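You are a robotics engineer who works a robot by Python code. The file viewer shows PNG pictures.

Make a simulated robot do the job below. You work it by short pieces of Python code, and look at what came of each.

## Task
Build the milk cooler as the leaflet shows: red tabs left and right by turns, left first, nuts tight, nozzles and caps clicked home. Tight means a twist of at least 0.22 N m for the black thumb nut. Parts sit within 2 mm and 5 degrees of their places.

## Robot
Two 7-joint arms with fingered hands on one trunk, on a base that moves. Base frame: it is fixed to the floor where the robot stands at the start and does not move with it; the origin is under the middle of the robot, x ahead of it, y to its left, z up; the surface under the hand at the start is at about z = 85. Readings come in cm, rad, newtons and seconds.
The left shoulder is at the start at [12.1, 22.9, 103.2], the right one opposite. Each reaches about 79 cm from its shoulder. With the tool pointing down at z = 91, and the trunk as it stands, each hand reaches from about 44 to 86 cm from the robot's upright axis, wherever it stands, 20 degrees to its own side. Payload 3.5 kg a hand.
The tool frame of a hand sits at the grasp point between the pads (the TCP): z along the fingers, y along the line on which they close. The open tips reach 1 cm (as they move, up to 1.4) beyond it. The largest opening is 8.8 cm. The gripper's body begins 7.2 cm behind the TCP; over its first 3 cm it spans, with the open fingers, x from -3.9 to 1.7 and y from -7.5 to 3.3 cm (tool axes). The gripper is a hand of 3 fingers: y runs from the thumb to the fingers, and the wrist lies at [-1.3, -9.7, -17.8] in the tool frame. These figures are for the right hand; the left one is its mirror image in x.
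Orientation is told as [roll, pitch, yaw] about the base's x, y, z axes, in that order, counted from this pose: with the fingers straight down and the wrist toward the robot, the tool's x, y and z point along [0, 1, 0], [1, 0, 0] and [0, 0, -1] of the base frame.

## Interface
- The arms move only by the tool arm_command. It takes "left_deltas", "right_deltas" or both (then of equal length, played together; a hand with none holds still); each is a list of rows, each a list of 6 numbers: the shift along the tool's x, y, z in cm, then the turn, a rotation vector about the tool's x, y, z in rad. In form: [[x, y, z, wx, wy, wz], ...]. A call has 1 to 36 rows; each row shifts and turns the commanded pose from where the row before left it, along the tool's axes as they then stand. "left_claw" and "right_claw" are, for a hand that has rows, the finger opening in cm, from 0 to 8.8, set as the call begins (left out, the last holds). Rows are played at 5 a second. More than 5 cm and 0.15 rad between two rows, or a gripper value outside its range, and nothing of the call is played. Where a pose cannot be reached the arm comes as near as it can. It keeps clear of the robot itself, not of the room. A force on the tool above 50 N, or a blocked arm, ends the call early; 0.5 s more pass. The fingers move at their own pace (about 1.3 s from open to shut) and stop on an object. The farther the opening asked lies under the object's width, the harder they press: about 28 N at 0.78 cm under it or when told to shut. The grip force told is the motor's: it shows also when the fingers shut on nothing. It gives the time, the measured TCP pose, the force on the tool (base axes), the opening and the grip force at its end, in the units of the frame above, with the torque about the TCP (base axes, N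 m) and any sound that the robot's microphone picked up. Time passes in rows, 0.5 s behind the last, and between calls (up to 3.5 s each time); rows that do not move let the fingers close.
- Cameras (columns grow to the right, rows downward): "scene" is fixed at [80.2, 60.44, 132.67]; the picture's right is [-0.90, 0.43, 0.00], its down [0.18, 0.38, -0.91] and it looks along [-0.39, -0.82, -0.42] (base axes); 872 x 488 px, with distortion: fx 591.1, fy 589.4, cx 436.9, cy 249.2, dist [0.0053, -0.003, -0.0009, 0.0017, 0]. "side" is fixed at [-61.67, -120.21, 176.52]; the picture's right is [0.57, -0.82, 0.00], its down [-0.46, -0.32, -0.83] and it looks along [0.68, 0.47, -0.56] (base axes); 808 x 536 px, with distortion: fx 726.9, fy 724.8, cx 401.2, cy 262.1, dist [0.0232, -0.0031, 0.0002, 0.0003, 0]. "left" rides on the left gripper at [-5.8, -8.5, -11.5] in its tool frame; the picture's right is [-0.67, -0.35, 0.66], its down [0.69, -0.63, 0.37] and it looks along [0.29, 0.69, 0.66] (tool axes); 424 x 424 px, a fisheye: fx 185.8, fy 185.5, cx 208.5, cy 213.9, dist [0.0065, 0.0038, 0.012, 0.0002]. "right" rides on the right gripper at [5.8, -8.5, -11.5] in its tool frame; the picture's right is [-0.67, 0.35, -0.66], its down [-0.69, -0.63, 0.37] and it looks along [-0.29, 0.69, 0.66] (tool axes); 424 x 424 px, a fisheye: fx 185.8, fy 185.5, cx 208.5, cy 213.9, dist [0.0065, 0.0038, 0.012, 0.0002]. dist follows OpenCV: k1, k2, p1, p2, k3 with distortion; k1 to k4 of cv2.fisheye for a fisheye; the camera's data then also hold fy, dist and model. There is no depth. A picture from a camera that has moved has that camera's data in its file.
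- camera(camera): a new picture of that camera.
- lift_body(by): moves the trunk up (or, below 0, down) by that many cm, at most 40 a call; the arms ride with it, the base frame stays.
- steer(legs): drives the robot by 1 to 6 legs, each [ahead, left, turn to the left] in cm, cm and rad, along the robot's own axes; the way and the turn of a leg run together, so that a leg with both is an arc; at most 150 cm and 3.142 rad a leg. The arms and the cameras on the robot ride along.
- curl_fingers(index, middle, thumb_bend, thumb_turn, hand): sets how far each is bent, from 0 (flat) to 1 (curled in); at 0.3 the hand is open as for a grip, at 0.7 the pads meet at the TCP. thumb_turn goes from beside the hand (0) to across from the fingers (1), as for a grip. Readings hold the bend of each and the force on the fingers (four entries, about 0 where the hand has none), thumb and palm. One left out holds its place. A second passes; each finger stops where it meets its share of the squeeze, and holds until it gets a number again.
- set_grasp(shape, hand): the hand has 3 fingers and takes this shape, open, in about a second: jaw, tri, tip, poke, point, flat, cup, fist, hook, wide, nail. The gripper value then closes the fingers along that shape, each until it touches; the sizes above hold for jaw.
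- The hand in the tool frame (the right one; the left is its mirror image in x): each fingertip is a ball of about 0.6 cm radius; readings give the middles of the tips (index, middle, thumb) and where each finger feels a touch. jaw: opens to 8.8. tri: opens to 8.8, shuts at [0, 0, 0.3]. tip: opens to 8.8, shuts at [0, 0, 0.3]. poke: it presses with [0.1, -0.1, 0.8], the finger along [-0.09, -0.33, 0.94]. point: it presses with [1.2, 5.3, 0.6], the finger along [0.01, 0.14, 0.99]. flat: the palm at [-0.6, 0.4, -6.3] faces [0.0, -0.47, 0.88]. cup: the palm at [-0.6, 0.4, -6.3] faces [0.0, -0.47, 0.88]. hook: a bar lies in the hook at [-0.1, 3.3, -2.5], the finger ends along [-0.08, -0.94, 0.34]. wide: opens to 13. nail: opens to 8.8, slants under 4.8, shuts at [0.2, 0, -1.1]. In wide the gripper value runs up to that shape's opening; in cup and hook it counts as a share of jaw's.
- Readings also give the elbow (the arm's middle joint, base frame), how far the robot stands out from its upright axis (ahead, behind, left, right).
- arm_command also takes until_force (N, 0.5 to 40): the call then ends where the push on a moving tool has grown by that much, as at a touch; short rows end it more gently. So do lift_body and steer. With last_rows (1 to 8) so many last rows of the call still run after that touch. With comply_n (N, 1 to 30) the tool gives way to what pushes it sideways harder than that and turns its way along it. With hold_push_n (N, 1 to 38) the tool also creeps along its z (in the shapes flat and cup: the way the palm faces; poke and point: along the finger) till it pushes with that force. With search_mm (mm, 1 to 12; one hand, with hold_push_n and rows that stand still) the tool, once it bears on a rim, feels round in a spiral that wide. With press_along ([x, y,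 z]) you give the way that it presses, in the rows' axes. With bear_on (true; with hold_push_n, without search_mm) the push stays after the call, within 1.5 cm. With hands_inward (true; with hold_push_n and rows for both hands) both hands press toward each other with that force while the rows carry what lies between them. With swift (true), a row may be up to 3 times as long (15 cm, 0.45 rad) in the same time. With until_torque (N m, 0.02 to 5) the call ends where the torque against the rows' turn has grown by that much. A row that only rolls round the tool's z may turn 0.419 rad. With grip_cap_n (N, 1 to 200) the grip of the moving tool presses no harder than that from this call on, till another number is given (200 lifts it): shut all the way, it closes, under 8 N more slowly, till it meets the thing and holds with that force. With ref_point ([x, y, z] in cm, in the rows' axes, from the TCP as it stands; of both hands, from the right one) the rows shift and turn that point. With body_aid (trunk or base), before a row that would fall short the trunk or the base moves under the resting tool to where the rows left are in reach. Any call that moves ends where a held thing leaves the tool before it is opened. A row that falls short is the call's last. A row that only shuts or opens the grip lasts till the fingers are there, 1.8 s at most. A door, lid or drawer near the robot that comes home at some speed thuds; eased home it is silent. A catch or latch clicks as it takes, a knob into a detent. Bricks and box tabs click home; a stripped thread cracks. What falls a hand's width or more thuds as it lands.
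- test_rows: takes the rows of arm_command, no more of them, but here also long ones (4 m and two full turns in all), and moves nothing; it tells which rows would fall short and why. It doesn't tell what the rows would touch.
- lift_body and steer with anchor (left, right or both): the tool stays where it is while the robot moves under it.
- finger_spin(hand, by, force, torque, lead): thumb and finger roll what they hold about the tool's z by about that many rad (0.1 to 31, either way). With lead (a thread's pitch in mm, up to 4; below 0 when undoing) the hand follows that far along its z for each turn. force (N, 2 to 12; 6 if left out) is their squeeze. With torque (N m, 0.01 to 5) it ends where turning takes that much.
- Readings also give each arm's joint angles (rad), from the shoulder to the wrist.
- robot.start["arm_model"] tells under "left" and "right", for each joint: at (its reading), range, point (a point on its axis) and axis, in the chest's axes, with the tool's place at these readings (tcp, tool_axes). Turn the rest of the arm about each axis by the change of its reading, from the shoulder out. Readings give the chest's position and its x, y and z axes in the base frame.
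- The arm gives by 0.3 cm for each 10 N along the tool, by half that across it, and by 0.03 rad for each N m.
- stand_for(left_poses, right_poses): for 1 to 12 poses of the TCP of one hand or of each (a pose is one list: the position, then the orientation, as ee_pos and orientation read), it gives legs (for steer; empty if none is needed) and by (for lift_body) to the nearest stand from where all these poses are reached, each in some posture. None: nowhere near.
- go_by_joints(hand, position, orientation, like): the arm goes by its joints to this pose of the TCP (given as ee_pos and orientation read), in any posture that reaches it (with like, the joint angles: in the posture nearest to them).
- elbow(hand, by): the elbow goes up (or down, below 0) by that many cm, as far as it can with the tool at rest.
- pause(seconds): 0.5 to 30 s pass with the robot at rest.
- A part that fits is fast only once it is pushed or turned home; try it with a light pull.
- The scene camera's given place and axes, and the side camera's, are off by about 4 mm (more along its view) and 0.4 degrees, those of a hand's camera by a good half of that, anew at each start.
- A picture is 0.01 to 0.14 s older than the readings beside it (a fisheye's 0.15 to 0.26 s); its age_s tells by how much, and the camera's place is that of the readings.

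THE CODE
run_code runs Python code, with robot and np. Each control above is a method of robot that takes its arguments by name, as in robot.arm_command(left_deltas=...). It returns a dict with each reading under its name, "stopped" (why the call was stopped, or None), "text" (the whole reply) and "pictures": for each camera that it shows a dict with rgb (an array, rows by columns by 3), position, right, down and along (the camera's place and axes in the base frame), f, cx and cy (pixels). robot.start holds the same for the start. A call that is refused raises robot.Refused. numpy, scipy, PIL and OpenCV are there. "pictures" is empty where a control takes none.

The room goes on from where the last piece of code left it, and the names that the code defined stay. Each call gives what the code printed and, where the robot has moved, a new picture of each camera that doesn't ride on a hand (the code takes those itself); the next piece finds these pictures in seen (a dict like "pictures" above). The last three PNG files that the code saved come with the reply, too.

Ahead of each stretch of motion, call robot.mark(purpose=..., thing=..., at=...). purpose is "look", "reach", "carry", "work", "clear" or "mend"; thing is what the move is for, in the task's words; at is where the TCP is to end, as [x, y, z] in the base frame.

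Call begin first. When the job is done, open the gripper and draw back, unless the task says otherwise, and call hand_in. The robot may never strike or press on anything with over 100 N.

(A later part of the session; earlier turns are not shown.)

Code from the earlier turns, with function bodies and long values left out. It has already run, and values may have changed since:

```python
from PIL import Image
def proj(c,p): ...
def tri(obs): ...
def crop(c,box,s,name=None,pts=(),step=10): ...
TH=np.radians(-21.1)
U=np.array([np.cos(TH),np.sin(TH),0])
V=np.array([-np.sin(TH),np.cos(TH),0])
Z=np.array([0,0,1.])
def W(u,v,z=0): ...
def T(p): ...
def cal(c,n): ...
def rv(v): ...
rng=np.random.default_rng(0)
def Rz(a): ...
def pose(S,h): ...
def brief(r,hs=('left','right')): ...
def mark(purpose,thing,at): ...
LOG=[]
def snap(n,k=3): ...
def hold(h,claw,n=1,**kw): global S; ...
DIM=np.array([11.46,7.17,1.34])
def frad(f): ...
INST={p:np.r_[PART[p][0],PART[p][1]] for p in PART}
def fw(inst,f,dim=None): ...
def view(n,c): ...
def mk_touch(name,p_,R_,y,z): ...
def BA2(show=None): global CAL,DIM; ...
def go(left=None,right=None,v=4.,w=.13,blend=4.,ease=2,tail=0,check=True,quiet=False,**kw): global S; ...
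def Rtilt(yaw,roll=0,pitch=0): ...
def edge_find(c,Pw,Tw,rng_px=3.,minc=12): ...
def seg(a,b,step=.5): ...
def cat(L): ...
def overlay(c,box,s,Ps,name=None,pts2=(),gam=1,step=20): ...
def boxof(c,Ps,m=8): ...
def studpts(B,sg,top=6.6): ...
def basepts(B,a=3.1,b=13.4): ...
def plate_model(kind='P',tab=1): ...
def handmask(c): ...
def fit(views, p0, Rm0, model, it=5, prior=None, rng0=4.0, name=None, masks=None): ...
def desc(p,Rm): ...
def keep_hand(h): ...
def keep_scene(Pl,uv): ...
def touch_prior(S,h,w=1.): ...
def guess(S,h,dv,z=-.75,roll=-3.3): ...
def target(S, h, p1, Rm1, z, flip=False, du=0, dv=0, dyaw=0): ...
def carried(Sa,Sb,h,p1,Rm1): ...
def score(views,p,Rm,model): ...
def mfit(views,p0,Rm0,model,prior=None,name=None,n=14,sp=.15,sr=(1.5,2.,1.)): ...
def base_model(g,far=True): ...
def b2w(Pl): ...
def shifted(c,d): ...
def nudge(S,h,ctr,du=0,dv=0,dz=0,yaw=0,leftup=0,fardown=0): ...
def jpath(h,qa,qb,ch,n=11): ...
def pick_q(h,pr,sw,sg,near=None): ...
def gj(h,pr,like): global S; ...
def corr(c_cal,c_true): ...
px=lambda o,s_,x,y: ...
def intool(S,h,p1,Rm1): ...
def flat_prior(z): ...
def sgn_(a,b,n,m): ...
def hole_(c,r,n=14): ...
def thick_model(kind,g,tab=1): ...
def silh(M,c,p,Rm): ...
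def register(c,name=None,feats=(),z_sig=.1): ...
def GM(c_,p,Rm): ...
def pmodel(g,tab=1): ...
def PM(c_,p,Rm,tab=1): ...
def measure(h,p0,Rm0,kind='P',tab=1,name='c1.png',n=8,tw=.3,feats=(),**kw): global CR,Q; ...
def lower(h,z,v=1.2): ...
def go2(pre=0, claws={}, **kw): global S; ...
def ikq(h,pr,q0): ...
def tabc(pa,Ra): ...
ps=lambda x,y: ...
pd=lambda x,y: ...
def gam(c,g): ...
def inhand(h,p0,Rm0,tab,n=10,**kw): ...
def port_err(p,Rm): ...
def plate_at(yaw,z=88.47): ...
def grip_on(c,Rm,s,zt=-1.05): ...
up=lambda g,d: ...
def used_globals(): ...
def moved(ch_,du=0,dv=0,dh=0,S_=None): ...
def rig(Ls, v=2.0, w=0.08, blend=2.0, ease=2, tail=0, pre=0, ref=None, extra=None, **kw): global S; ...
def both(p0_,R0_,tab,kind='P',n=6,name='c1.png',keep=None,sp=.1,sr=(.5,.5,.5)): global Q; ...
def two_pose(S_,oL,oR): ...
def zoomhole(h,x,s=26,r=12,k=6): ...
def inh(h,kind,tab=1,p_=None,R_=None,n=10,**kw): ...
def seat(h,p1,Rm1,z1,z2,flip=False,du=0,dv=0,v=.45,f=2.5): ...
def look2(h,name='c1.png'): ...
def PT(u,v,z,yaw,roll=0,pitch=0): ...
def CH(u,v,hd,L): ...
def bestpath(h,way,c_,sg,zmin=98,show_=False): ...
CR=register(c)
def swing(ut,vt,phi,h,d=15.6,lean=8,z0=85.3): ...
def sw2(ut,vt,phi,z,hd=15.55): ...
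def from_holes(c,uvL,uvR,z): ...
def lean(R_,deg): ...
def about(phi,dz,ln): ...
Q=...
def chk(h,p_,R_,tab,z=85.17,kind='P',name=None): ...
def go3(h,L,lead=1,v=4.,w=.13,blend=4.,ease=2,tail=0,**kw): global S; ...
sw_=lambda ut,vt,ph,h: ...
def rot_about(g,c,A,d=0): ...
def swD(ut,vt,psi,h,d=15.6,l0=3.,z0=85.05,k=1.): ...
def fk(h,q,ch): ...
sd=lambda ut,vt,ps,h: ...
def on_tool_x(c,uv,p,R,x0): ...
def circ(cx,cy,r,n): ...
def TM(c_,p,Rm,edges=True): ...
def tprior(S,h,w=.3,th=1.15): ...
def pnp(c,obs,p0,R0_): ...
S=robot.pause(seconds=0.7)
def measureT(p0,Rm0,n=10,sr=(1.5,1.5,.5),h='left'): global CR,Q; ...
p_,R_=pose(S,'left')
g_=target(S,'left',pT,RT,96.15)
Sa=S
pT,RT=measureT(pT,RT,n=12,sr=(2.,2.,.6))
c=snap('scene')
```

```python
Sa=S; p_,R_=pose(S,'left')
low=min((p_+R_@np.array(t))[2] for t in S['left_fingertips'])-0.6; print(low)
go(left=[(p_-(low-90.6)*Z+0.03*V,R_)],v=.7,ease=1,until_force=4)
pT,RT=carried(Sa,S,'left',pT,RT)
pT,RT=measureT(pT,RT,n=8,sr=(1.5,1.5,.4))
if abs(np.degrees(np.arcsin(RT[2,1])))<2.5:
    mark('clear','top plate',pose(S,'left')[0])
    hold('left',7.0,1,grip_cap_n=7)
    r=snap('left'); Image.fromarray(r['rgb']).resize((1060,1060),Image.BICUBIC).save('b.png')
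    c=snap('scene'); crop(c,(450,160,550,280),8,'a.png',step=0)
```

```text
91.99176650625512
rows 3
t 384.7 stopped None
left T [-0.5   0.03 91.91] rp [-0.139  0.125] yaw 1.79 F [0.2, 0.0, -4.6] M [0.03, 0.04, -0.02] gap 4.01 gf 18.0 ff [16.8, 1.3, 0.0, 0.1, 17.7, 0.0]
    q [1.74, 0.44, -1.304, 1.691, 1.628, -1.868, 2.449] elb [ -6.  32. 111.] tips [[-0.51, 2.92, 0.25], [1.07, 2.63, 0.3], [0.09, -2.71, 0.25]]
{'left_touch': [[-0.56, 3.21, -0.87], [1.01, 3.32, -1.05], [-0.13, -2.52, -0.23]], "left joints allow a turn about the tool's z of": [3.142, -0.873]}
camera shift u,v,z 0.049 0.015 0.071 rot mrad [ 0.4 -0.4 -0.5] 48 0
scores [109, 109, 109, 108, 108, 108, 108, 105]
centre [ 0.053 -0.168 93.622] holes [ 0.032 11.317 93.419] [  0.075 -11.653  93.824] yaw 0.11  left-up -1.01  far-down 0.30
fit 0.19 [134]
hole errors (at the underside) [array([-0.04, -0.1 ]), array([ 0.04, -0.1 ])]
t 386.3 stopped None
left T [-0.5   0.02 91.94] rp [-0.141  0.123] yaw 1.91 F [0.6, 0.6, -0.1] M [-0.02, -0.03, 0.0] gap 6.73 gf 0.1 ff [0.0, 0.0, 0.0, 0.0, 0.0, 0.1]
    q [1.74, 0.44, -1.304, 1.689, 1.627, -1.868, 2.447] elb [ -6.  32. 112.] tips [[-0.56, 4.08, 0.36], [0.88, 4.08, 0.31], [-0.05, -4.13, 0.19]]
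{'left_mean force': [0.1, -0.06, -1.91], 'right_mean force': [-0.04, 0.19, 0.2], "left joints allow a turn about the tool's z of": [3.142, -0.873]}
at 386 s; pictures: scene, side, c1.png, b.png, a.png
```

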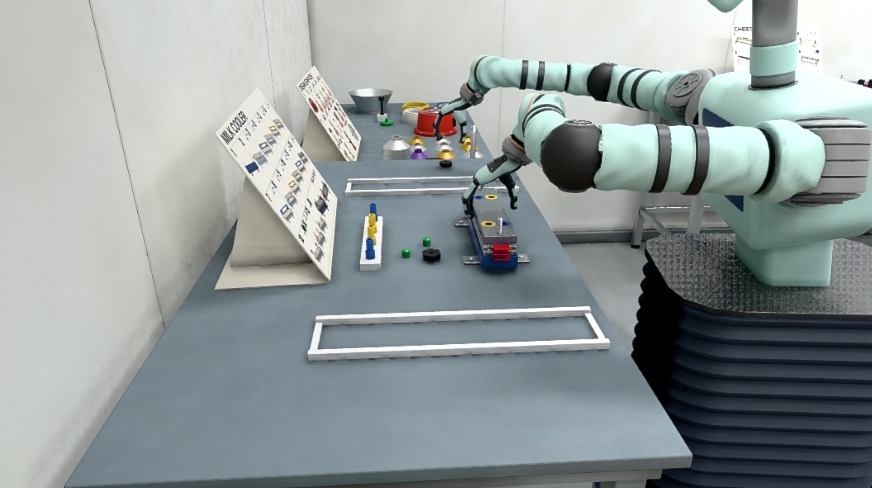

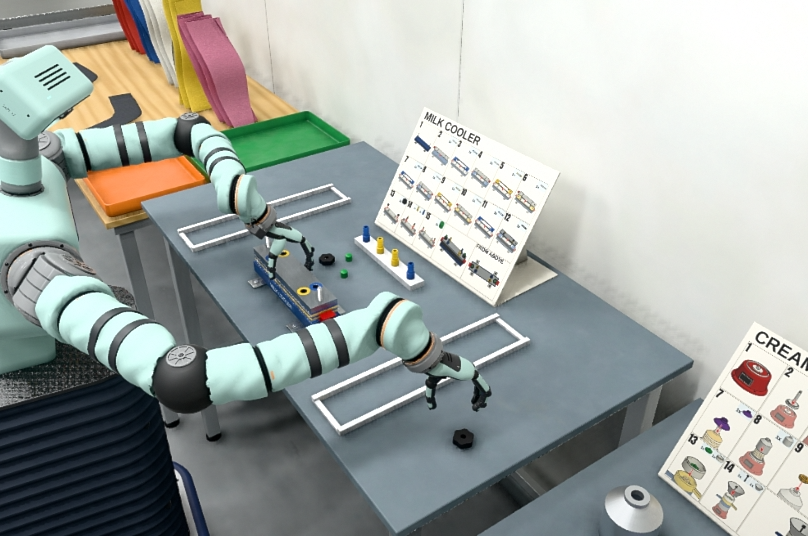

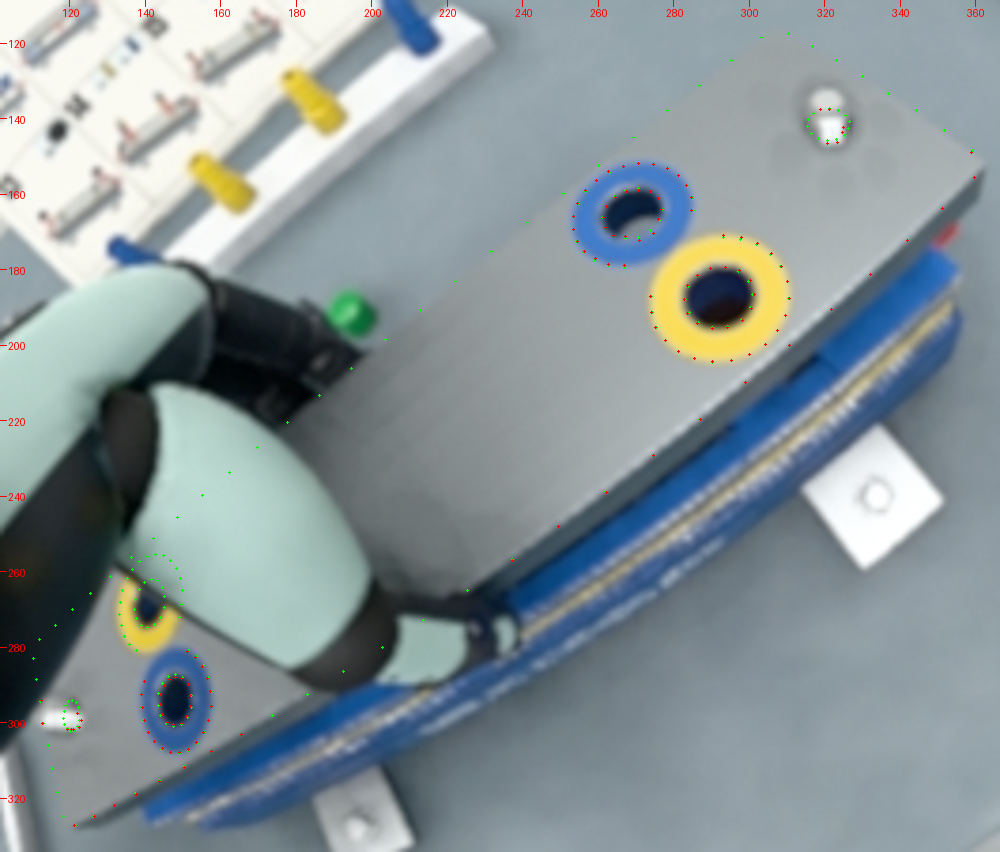

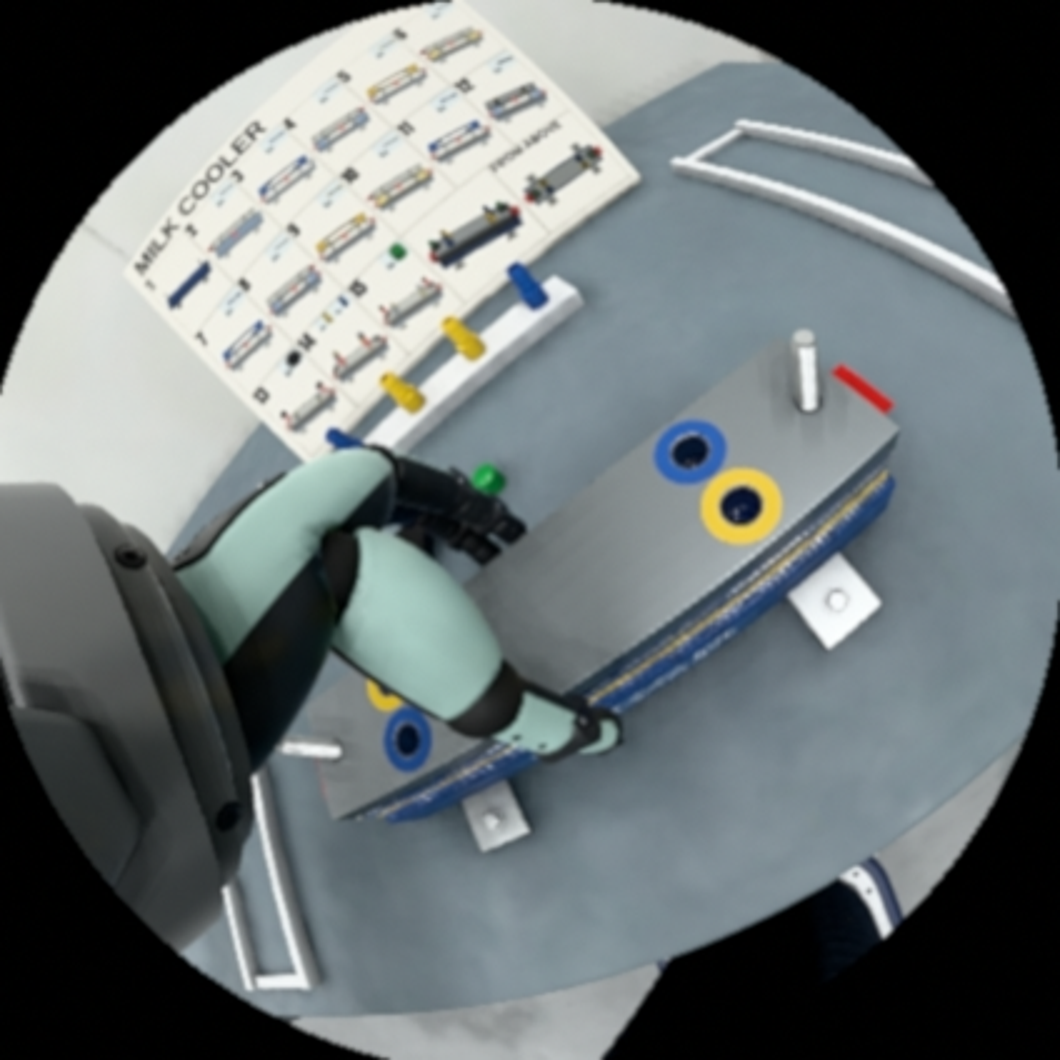

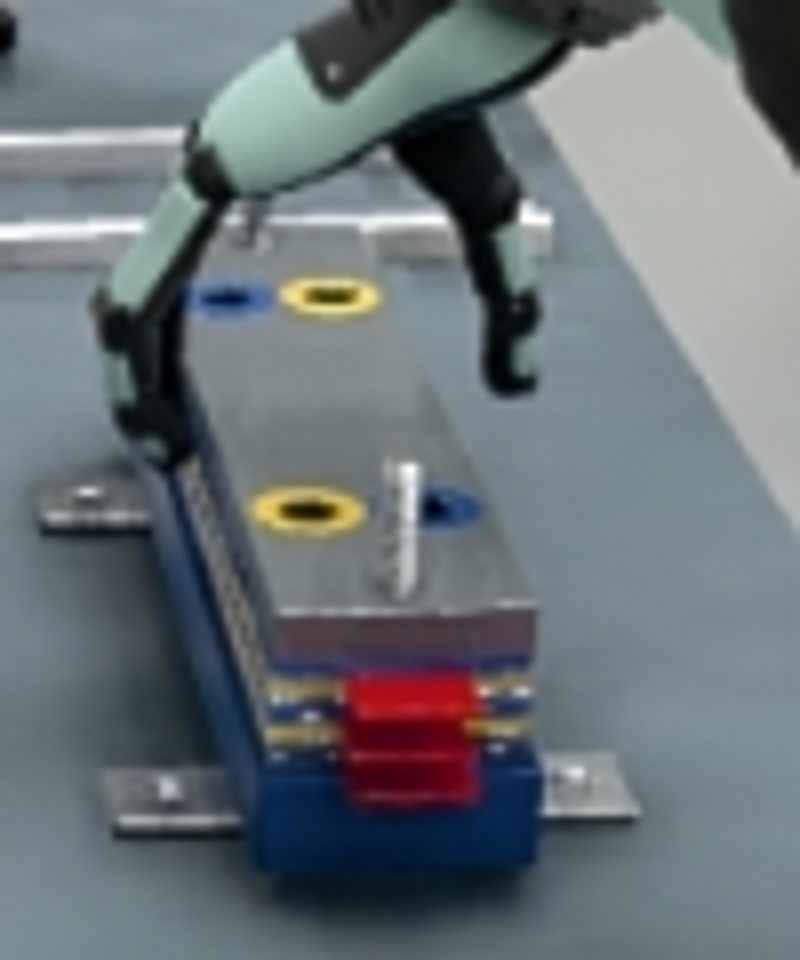

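```python
pT,RT=measureT(W(0.05,-0.1,91.6),Rz(INST['St'][3]),n=8,sr=(1.,1.,.3))
cs=cal(snap('scene',8),'scene'); crop(cs,(350,195,450,280),12,'a.png',step=10)
r=snap('right',6); im=crop(r,(145,230,195,280),18,None,step=10); im=Image.fromarray((255*(np.array(im)/255.)**.5).astype('uint8')); im.save('b.png')
print(INST.keys())
```

```text
camera shift u,v,z 0.043 0.075 -0.019 rot mrad [-0.2 -0.8 -0.7] 48 0
scores [117, 116, 116, 116, 116, 116, 116, 116]
centre [ 0.011 -0.091 91.583] holes [ 0.04  11.395 91.56 ] [ -0.019 -11.578  91.606] yaw -0.15  left-up -0.12  far-down 0.23
fit 0.18 [141]
hole errors (at the underside) [array([-0.03, -0.  ]), array([-0.05, -0.  ])]
dict_keys(['A', 'B', 'C', 'D', 'E', 'T', 'G1', 'G2', 'G3', 'Y1', 'Y2', 'Ch', 'C2', 'St'])
at 386 s; pictures: c1.png, a.png, b.png
```

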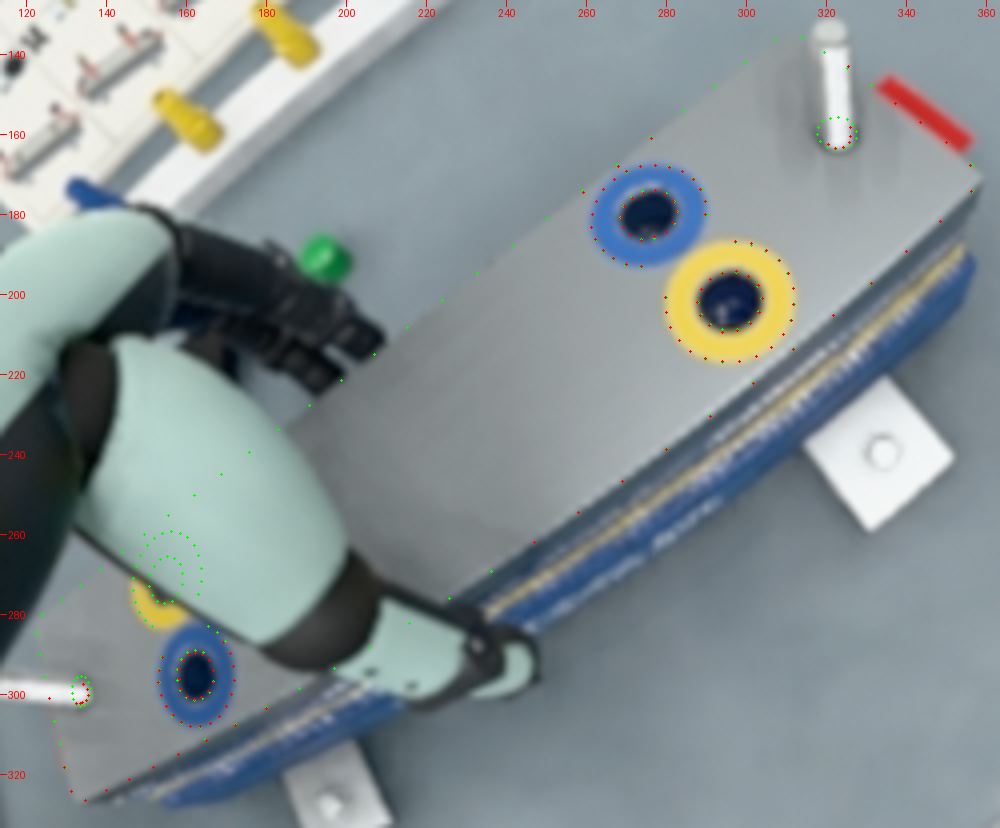

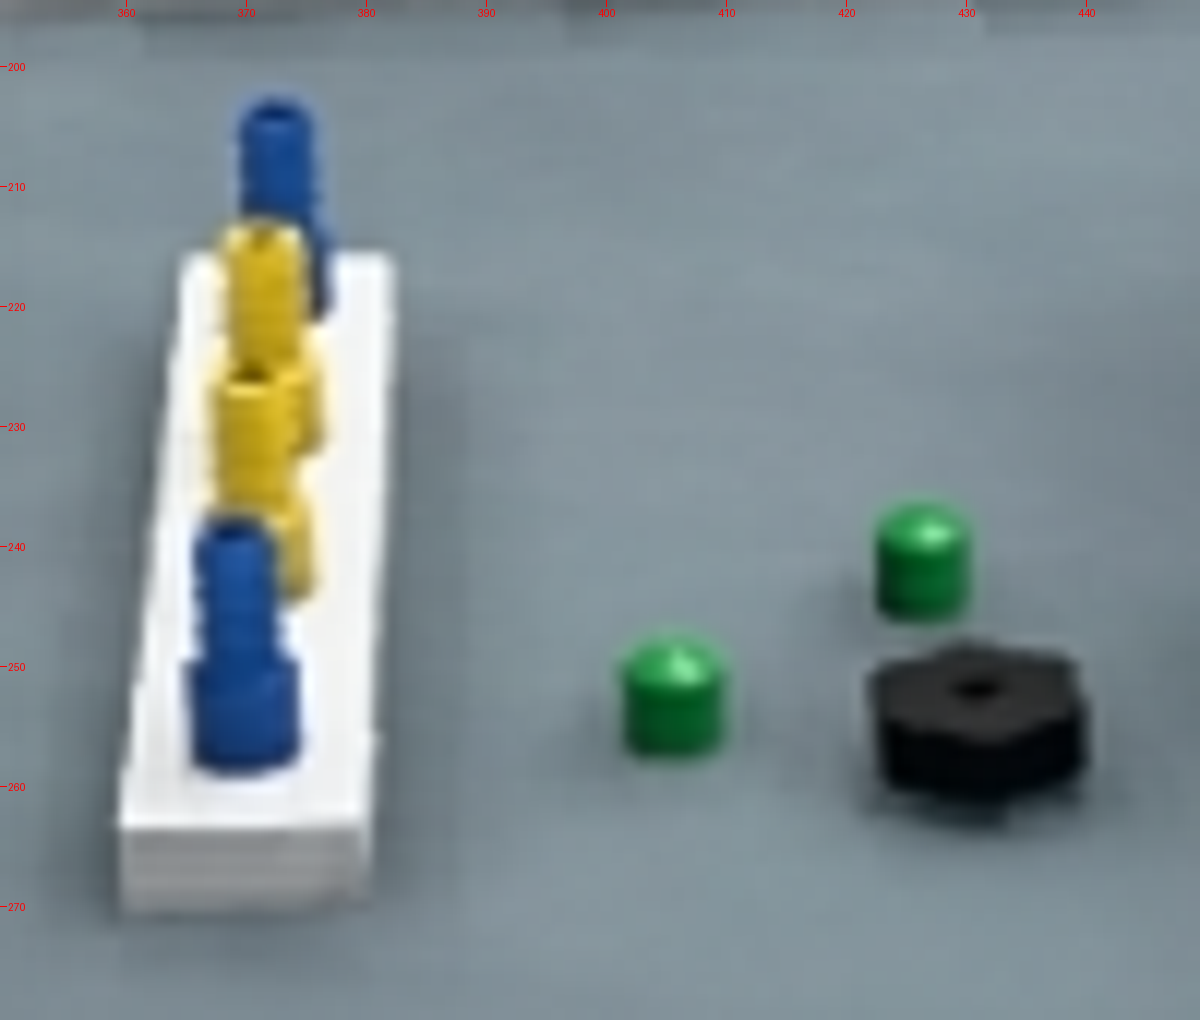

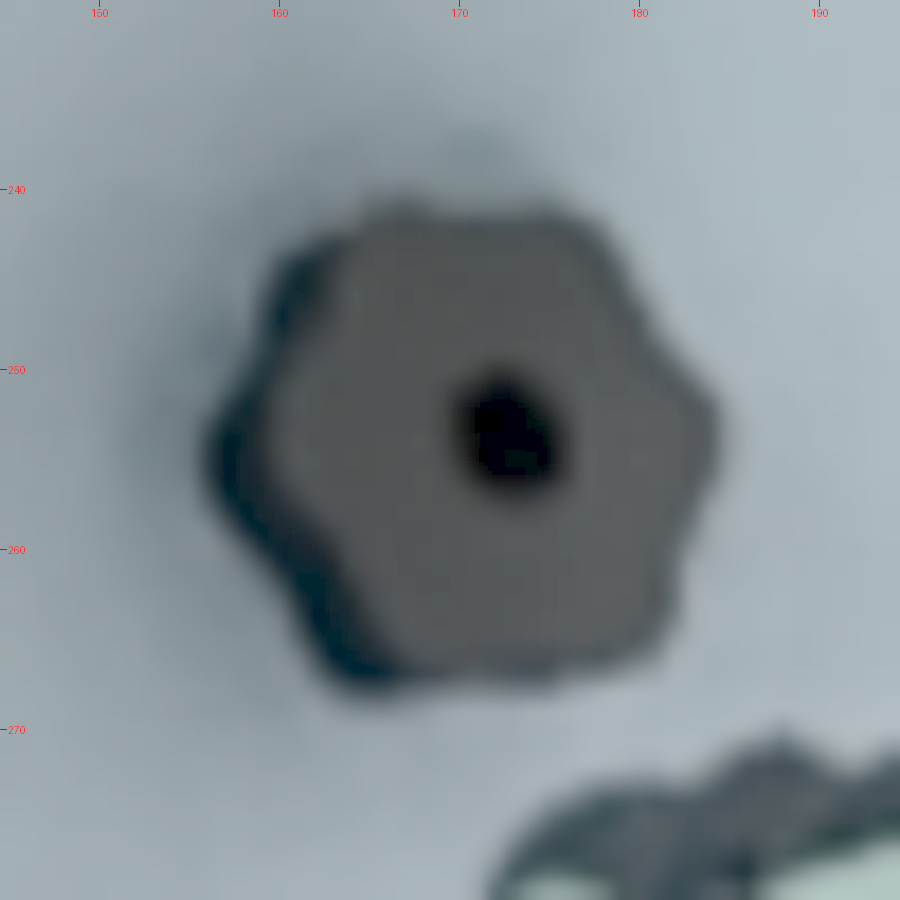

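```python
cs=cal(snap('scene',8),'scene'); cd=cal(snap('side',8),'side'); cr=cal(snap('right',8),'right')
def gam(im,g=.5): return Image.fromarray((255*(np.array(im)/255.)**g).astype('uint8'))
ims=[]
for c_,x in ((cs,W(11.86,7.66,86)),(cd,W(11.86,7.66,86)),(cs,W(4.5,-50.86,86)),(cd,W(4.5,-50.86,86))):
    uv=proj(c_,x).round().astype(int); ims.append(gam(crop(c_,(uv[0]-16,uv[1]-16,uv[0]+16,uv[1]+16),18,None,step=5)))
im=Image.new('RGB',(1152,1152))
for i,a in enumerate(ims): im.paste(a,(576*(i%2),576*(i//2)))
im.save('a.png')
```

```text
at 386 s; pictures: a.png
```

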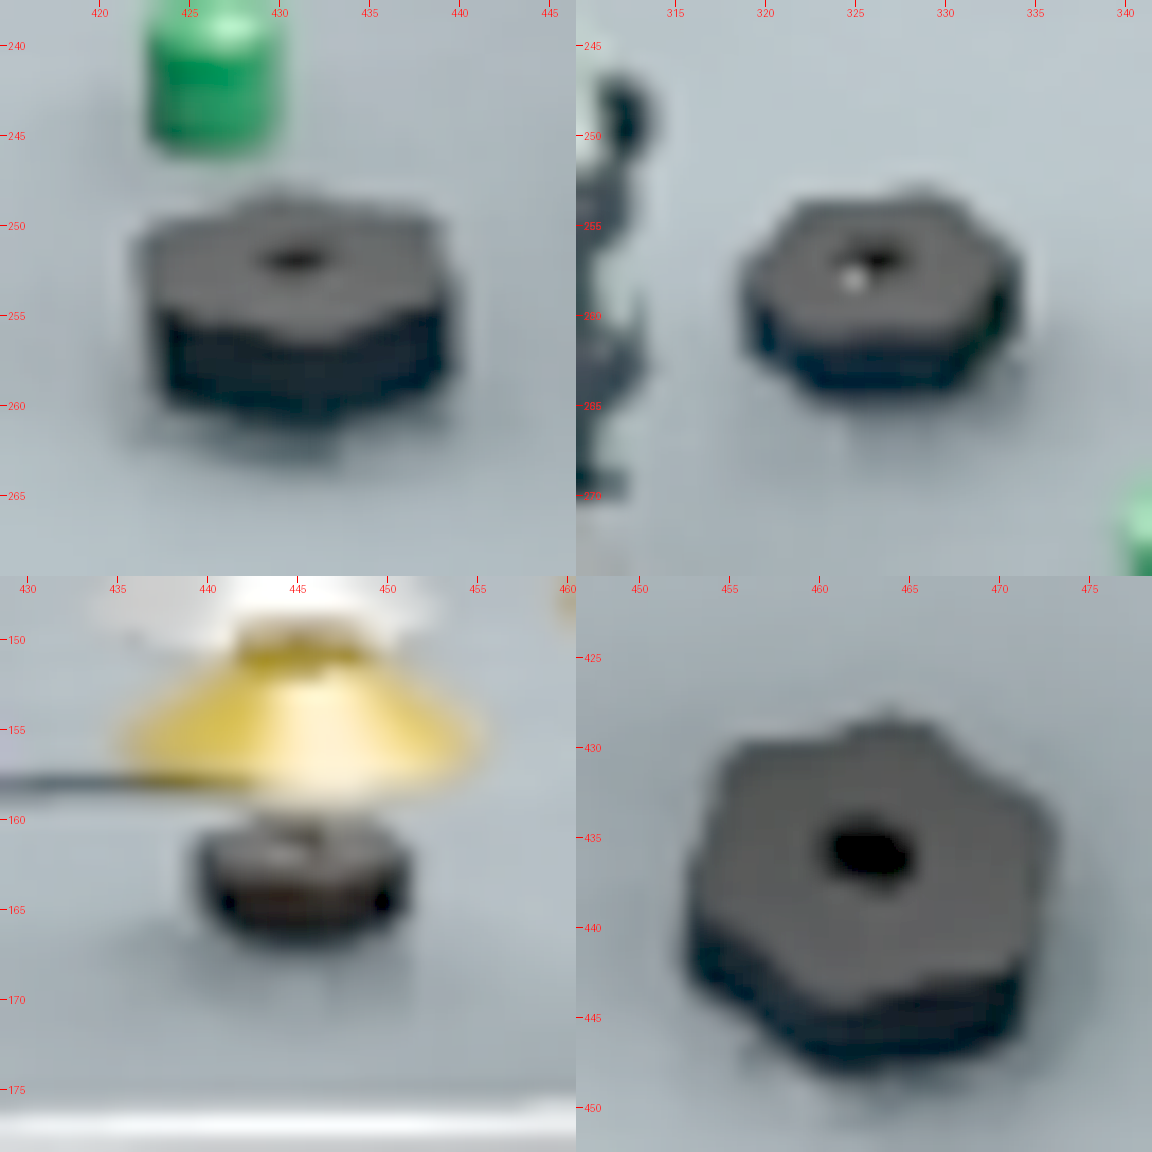

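```python
n1,e1=tri([(cs,(430.9,251.9)),(cd,(326.0,257.2))]); n2,e2=tri([(cd,(462.6,435.9)),(cr,(172.7,253.7)),(cs,(445.4,161.4))])
print(T(n1),e1,T(n2),e2)
def nut_outline(r0,a,n=48):
    t=np.linspace(0,2*np.pi,n,endpoint=False); r=r0+a*np.cos(6*t); dr=-6*a*np.sin(6*t)
    P=np.c_[r*np.cos(t),r*np.sin(t),0*t]; Tn=np.c_[dr*np.cos(t)-r*np.sin(t),dr*np.sin(t)+r*np.cos(t),0*t]; return P,Tn/np.linalg.norm(Tn,axis=1,keepdims=True)
def NM(r0=1.53,a=.1,rh=.42):
    P,Tn=nut_outline(r0,a); P2,T2=circ(0,0,rh,12); return np.r_[P,P2],np.r_[Tn,T2]
def nutfit(views,p0,z,name='c1.png'):
    best=[]
    for th in range(0,60,10):
        p,Rm,err,m=fit(views,p0,Rz(TH+np.radians(th)),NM(),it=4,prior=flat_prior(z),rng0=2.)
        best.append((score(views,p,Rm,NM()),p,Rm))
    best.sort(key=lambda a:-a[0]); p,Rm,err,m=fit(views,best[0][1],best[0][2],NM(),it=2,prior=flat_prior(z),rng0=1.5,name=name)
    th=(np.degrees(np.arctan2(Rm[1,0],Rm[0,0])-TH))%60; print('scores',[round(b[0]) for b in best],'centre',T(p).round(2),'lobe at',round(th,1),'err',round(err,2),m); return p,th
pN2,thN2=nutfit([(cr,1,None),(cd,1,None)],n2,n2[2],'c1.png')
pN1,thN1=nutfit([(cs,1,None),(cd,1,None)],n1,n1[2],'c2.png')
```

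```text
[11.819  7.647 86.436] [array([0.2, 0.1]), array([ 0.2, -0.1])] [  4.392 -50.896  86.483] [array([ 0.4, -0. ]), array([-0.5,  0.5]), array([-0.1, -0.1])]
scores [72, 72, 60, 60, 55, 52] centre [  4.27 -50.99  86.62] lobe at 41.2 err 0.21 [43, 54]
scores [82, 81, 80, 80, 80, 79] centre [11.8   7.66 86.46] lobe at 34.9 err 0.23 [53, 56]
at 386 s; pictures: c1.png, c2.png
```

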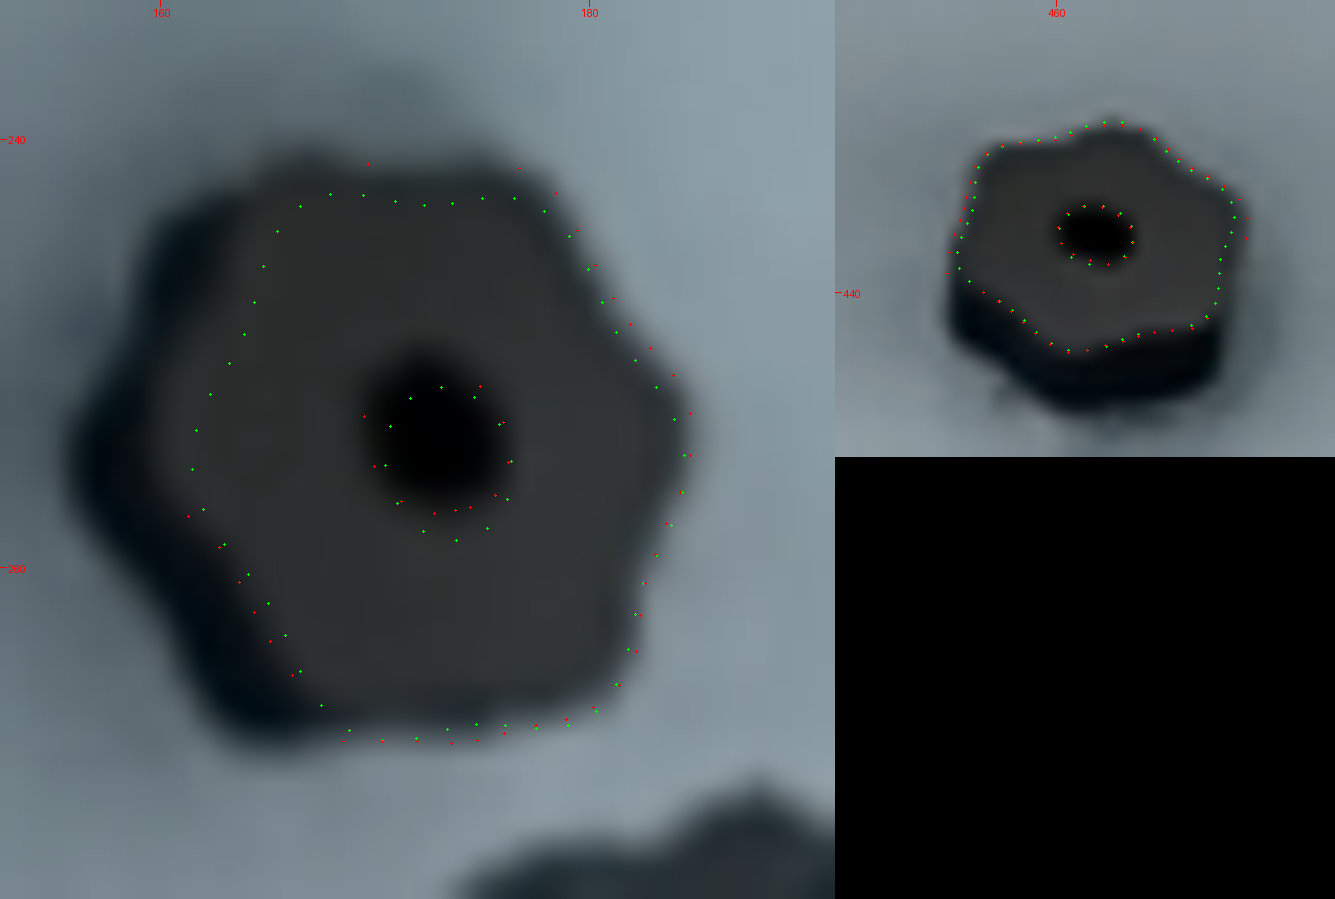

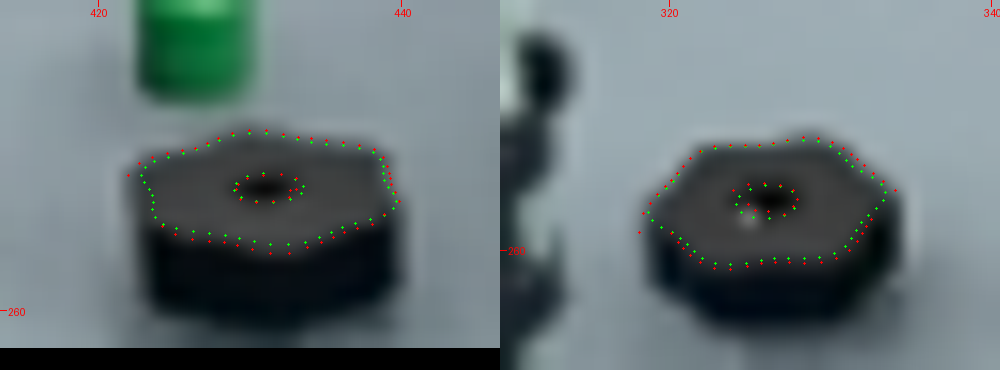

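```python
pT0,RT0=pT.copy(),RT.copy()
p_,R_=pose(S,'left')
gL=PT(11.8,7.66,89.3,5); gR=PT(4.39,-50.9,89.0,-49)
mark('reach','black thumb nut',gL[0]-3*Z)
go(left=[(p_+3.5*Z,R_),PT(9,5.5,95,4),up(gL,2.5),gL],right=[up(gR,2),gR],v=3.5,blend=2.5,ease=2)
S=robot.set_grasp(shape='tip',hand='left'); LOG.append(S)
S=robot.set_grasp(shape='tip',hand='right'); LOG.append(S); brief(S)
im=Image.new('RGB',(1600,800))
for i,h in enumerate(('left','right')): im.paste(Image.fromarray(snap(h)['rgb']).resize((800,800),Image.BICUBIC),(800*i,0))
im.save('b.png')
```

```text
rows 8
t 388.3 stopped None
left T [12.    7.61 89.44] rp [ 0.005 -0.001] yaw 5.06 F [0.1, -0.6, 0.6] M [-0.01, 0.02, -0.03] gap 6.71 gf 0.1 ff [0.0, 0.1, 0.0, 0.1, 0.1, 0.1]
    q [1.644, 0.527, -1.307, 1.452, 1.424, -1.782, 2.094] elb [ -6.  36. 109.] tips [[-0.56, 4.08, 0.36], [0.88, 4.08, 0.31], [-0.05, -4.13, 0.19]]
right T [  4.5  -50.71  88.99] rp [0.003 0.   ] yaw -48.8 F [-0.1, 0.4, 0.1] M [0.02, 0.02, 0.02] gap 5.42 gf 0.1 ff [0.0, 0.1, 0.0, 0.1, 0.0, 0.1]
    q [1.035, 1.314, -0.744, 1.107, 1.367, -1.279, 1.178] elb [-31. -37. 108.] tips [[0.49, 3.41, 0.3], [-0.91, 3.25, 0.24], [-0.02, -3.44, 0.2]]
{"left joints allow a turn about the tool's z of": [2.269, -1.222], "right joints allow a turn about the tool's z of": [1.047, -1.047]}
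t 390.1 stopped None
left T [11.98  7.61 89.41] rp [ 0.005 -0.002] yaw 5.06 F [-0.3, 0.1, 0.0] M [0.04, 0.01, 0.03] gap 8.28 gf 0.1 ff [0.0, 0.0, 0.0, 0.1, 0.0, 0.2]
    q [1.644, 0.527, -1.309, 1.452, 1.422, -1.782, 2.096] elb [ -6.  36. 109.] tips [[0.0, 4.86, 0.15], [0.74, -0.25, -4.0], [-0.09, -4.96, 0.1]]
right T [  4.5  -50.72  89.  ] rp [ 0.004 -0.001] yaw -48.69 F [-0.3, -0.2, -0.5] M [0.02, -0.01, 0.03] gap 7.76 gf 0.0 ff [0.1, 0.0, 0.0, 0.0, 0.0, 0.1]
    q [1.035, 1.314, -0.744, 1.107, 1.367, -1.279, 1.176] elb [-31. -37. 108.] tips [[0.13, 4.9, 0.18], [-0.7, -0.33, -3.78], [-0.07, -4.96, 0.15]]
at 390 s; pictures: scene, side, b.png
```

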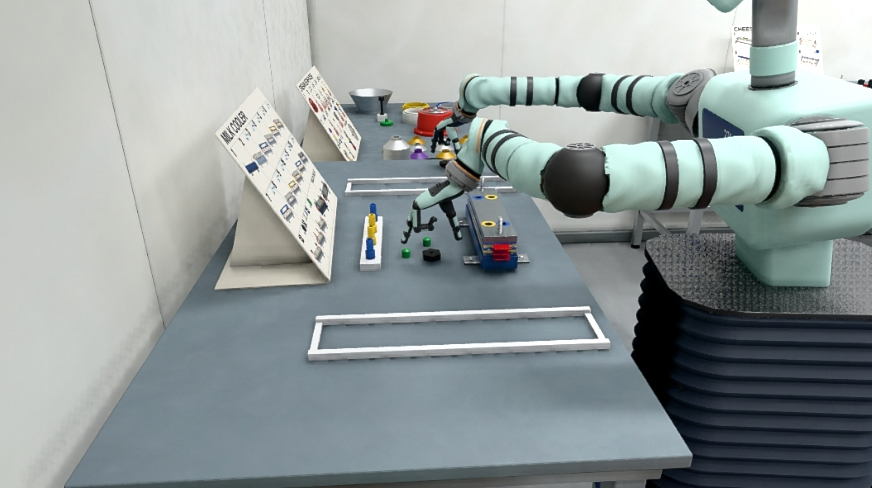

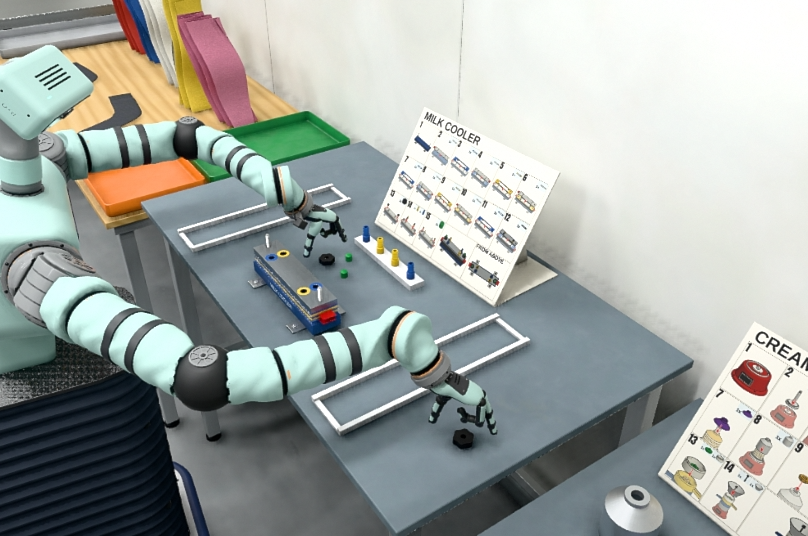

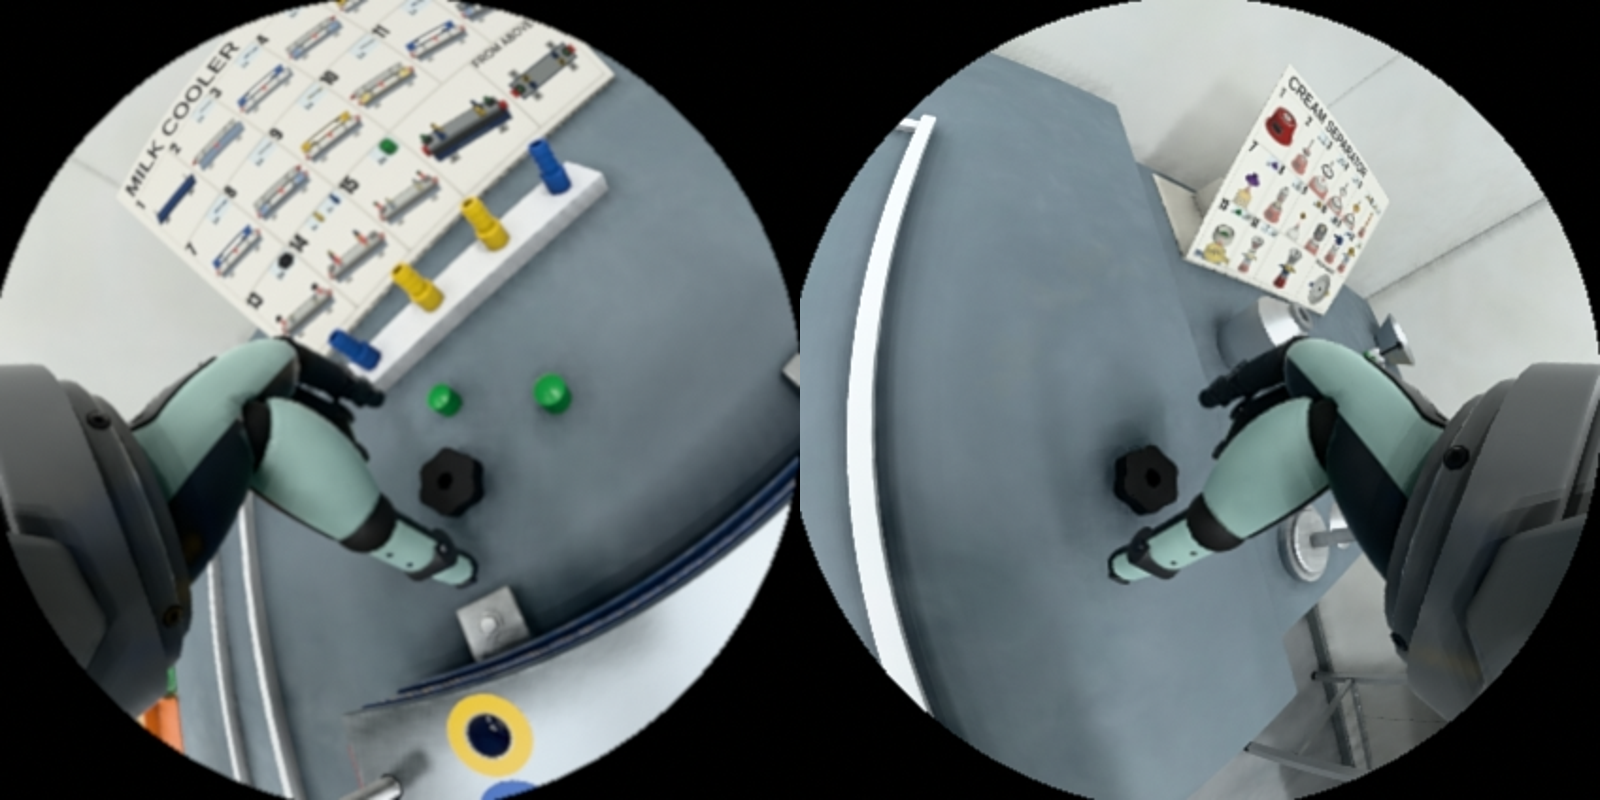

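```python
def boost(c,g=.5):
    d=dict(c); d['rgb']=(255*(c['rgb']/255.)**g).astype('uint8'); return d
def NM(r0=1.62,a=.1,rh=.43):
    P,Tn=nut_outline(r0,a); P2,T2=circ(0,0,rh,16); return np.r_[P,P2],np.r_[Tn,T2]
def nutsee(h,p0,th,z,name,keep=None,prior=None,k=6):
    c=boost(cal(snap(h,k),h)); best=[]
    for i in range(6):
        try: p,Rm,err,m=fit([(c,1,keep)],p0+(rng.normal(size=3)*[.12,.12,0] if i else 0),Rz(TH+np.radians(th+(rng.normal()*4 if i else 0))),NM(),it=4,prior=prior or flat_prior(z),rng0=2.5)
        except Exception as e: continue
        best.append((score([(c,1,keep)],p,Rm,NM()),p,Rm))
    best.sort(key=lambda a:-a[0]); p,Rm,err,m=fit([(c,1,keep)],best[0][1],best[0][2],NM(),it=2,prior=prior or flat_prior(z),rng0=1.5,name=name)
    th=(np.degrees(np.arctan2(Rm[1,0],Rm[0,0])-TH))%60; pp,RR=pose(S,h)
    print(h,'scores',[round(b[0]) for b in best],'centre',T(p).round(2),'lobe at',round(th,1),'err',round(err,2),m,'in tool',(RR.T@(p-pp)).round(2),'tilt',np.degrees(Rm[2,:2]).round(1)); return p,th,Rm
pN1,thN1,_=nutsee('left',pN1,thN1,86.45,'c1.png')
pN2,thN2,_=nutsee('right',n2,thN2,86.45,'c2.png')
```

```text
left scores [50, 50, 50, 50, 50, 50] centre [11.83  7.4  86.43] lobe at 33.9 err 0.13 [63] in tool [-0.22 -0.18  2.98] tilt [ 0. -0.]
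right scores [54, 54, 54, 54, 15, 15] centre [  4.27 -50.98  86.64] lobe at 39.7 err 0.15 [63] in tool [-0.35  0.04  2.36] tilt [ 0.1 -0. ]
at 394 s; pictures: c1.png, c2.png
```

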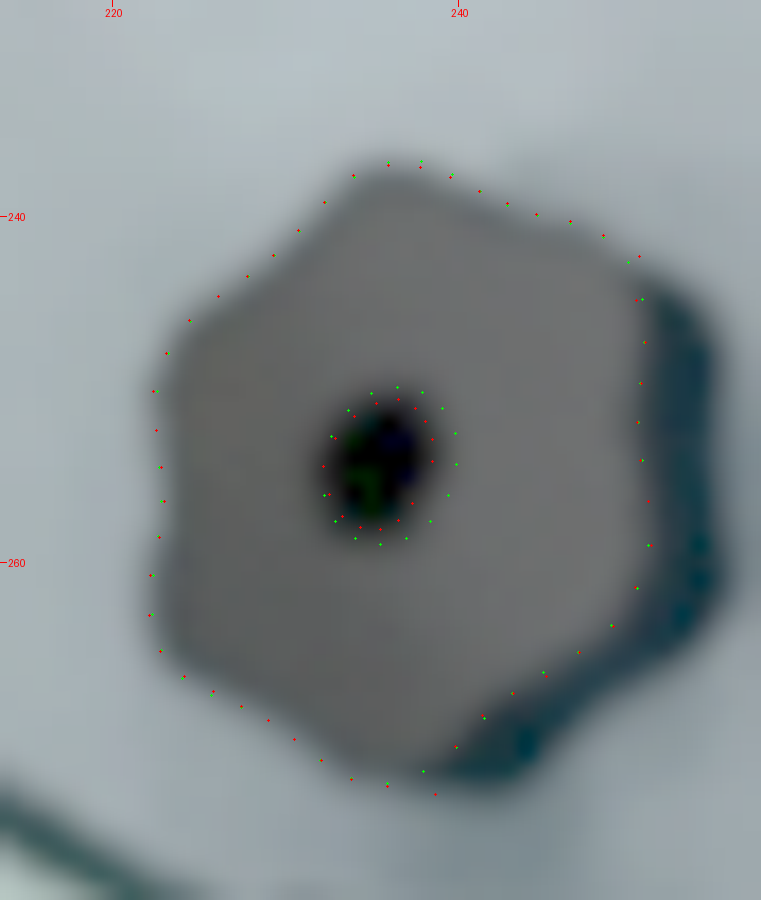

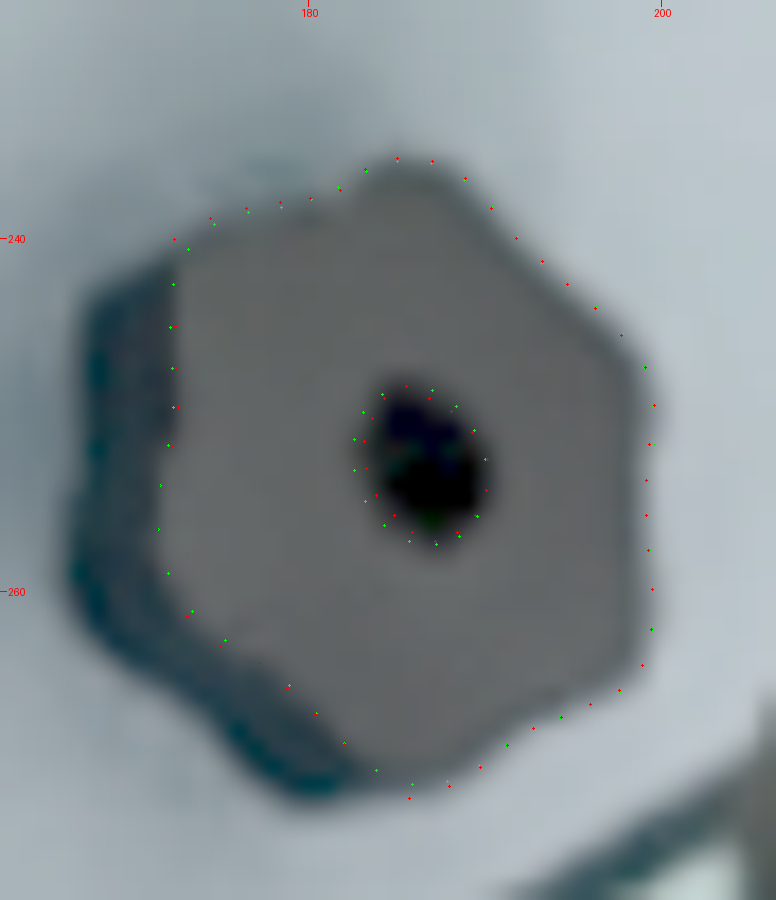

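```python
gL=(np.r_[pN1[:2],86.28],Rtilt(4)); gR=(np.r_[(pN2[:2]+n2[:2])/2,86.28],Rtilt(-50))
mark('reach','black thumb nut',gL[0])
go(left=[up(gL,1.8),gL],right=[up(gR,1.6),gR],v=.9,blend=.6,ease=1,tail=1,left_claw=4.5,right_claw=4.5)
pN1,thN1,_=nutsee('left',pN1,thN1,86.45,'c1.png')
pN2,thN2,_=nutsee('right',pN2,thN2,86.45,'c2.png')
```

```text
rows 5
t 395.2 stopped None
left T [11.72  7.37 86.33] rp [0.    0.004] yaw 4.26 F [-0.7, 0.2, -0.6] M [-0.04, 0.03, -0.01] gap 4.4 gf 0.1 ff [0.0, 0.1, 0.0, 0.0, 0.0, 0.0]
    q [1.59, 0.504, -1.326, 1.436, 1.344, -1.719, 2.079] elb [ -6.  36. 107.] tips [[-0.06, 2.84, 0.26], [0.74, -0.25, -4.0], [0.04, -2.81, 0.2]]
right T [  4.32 -50.95  86.19] rp [0.001 0.003] yaw -50.18 F [-0.4, 0.9, -0.4] M [-0.02, 0.03, 0.01] gap 4.48 gf 0.0 ff [0.0, 0.0, 0.0, 0.0, 0.0, 0.0]
    q [1.005, 1.281, -0.756, 1.077, 1.321, -1.234, 1.199] elb [-31. -37. 106.] tips [[0.02, 2.81, 0.3], [-0.71, -0.25, -3.93], [0.01, -2.95, 0.17]]
{"left joints allow a turn about the tool's z of": [2.094, -1.222], "right joints allow a turn about the tool's z of": [0.873, -1.047]}
left scores [45, 45, 45, 45, 45, 45] centre [12.02  7.55 86.06] lobe at 34.0 err 0.15 [57] in tool [0.15 0.31 0.27] tilt [ 0.1 -0. ]
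right scores [45, 45, 45, 44, 44, 28] centre [  4.39 -51.04  86.42] lobe at 40.0 err 0.2 [59] in tool [-0.    0.11 -0.24] tilt [0.1 0. ]
at 395 s; pictures: scene, side, c1.png, c2.png
```

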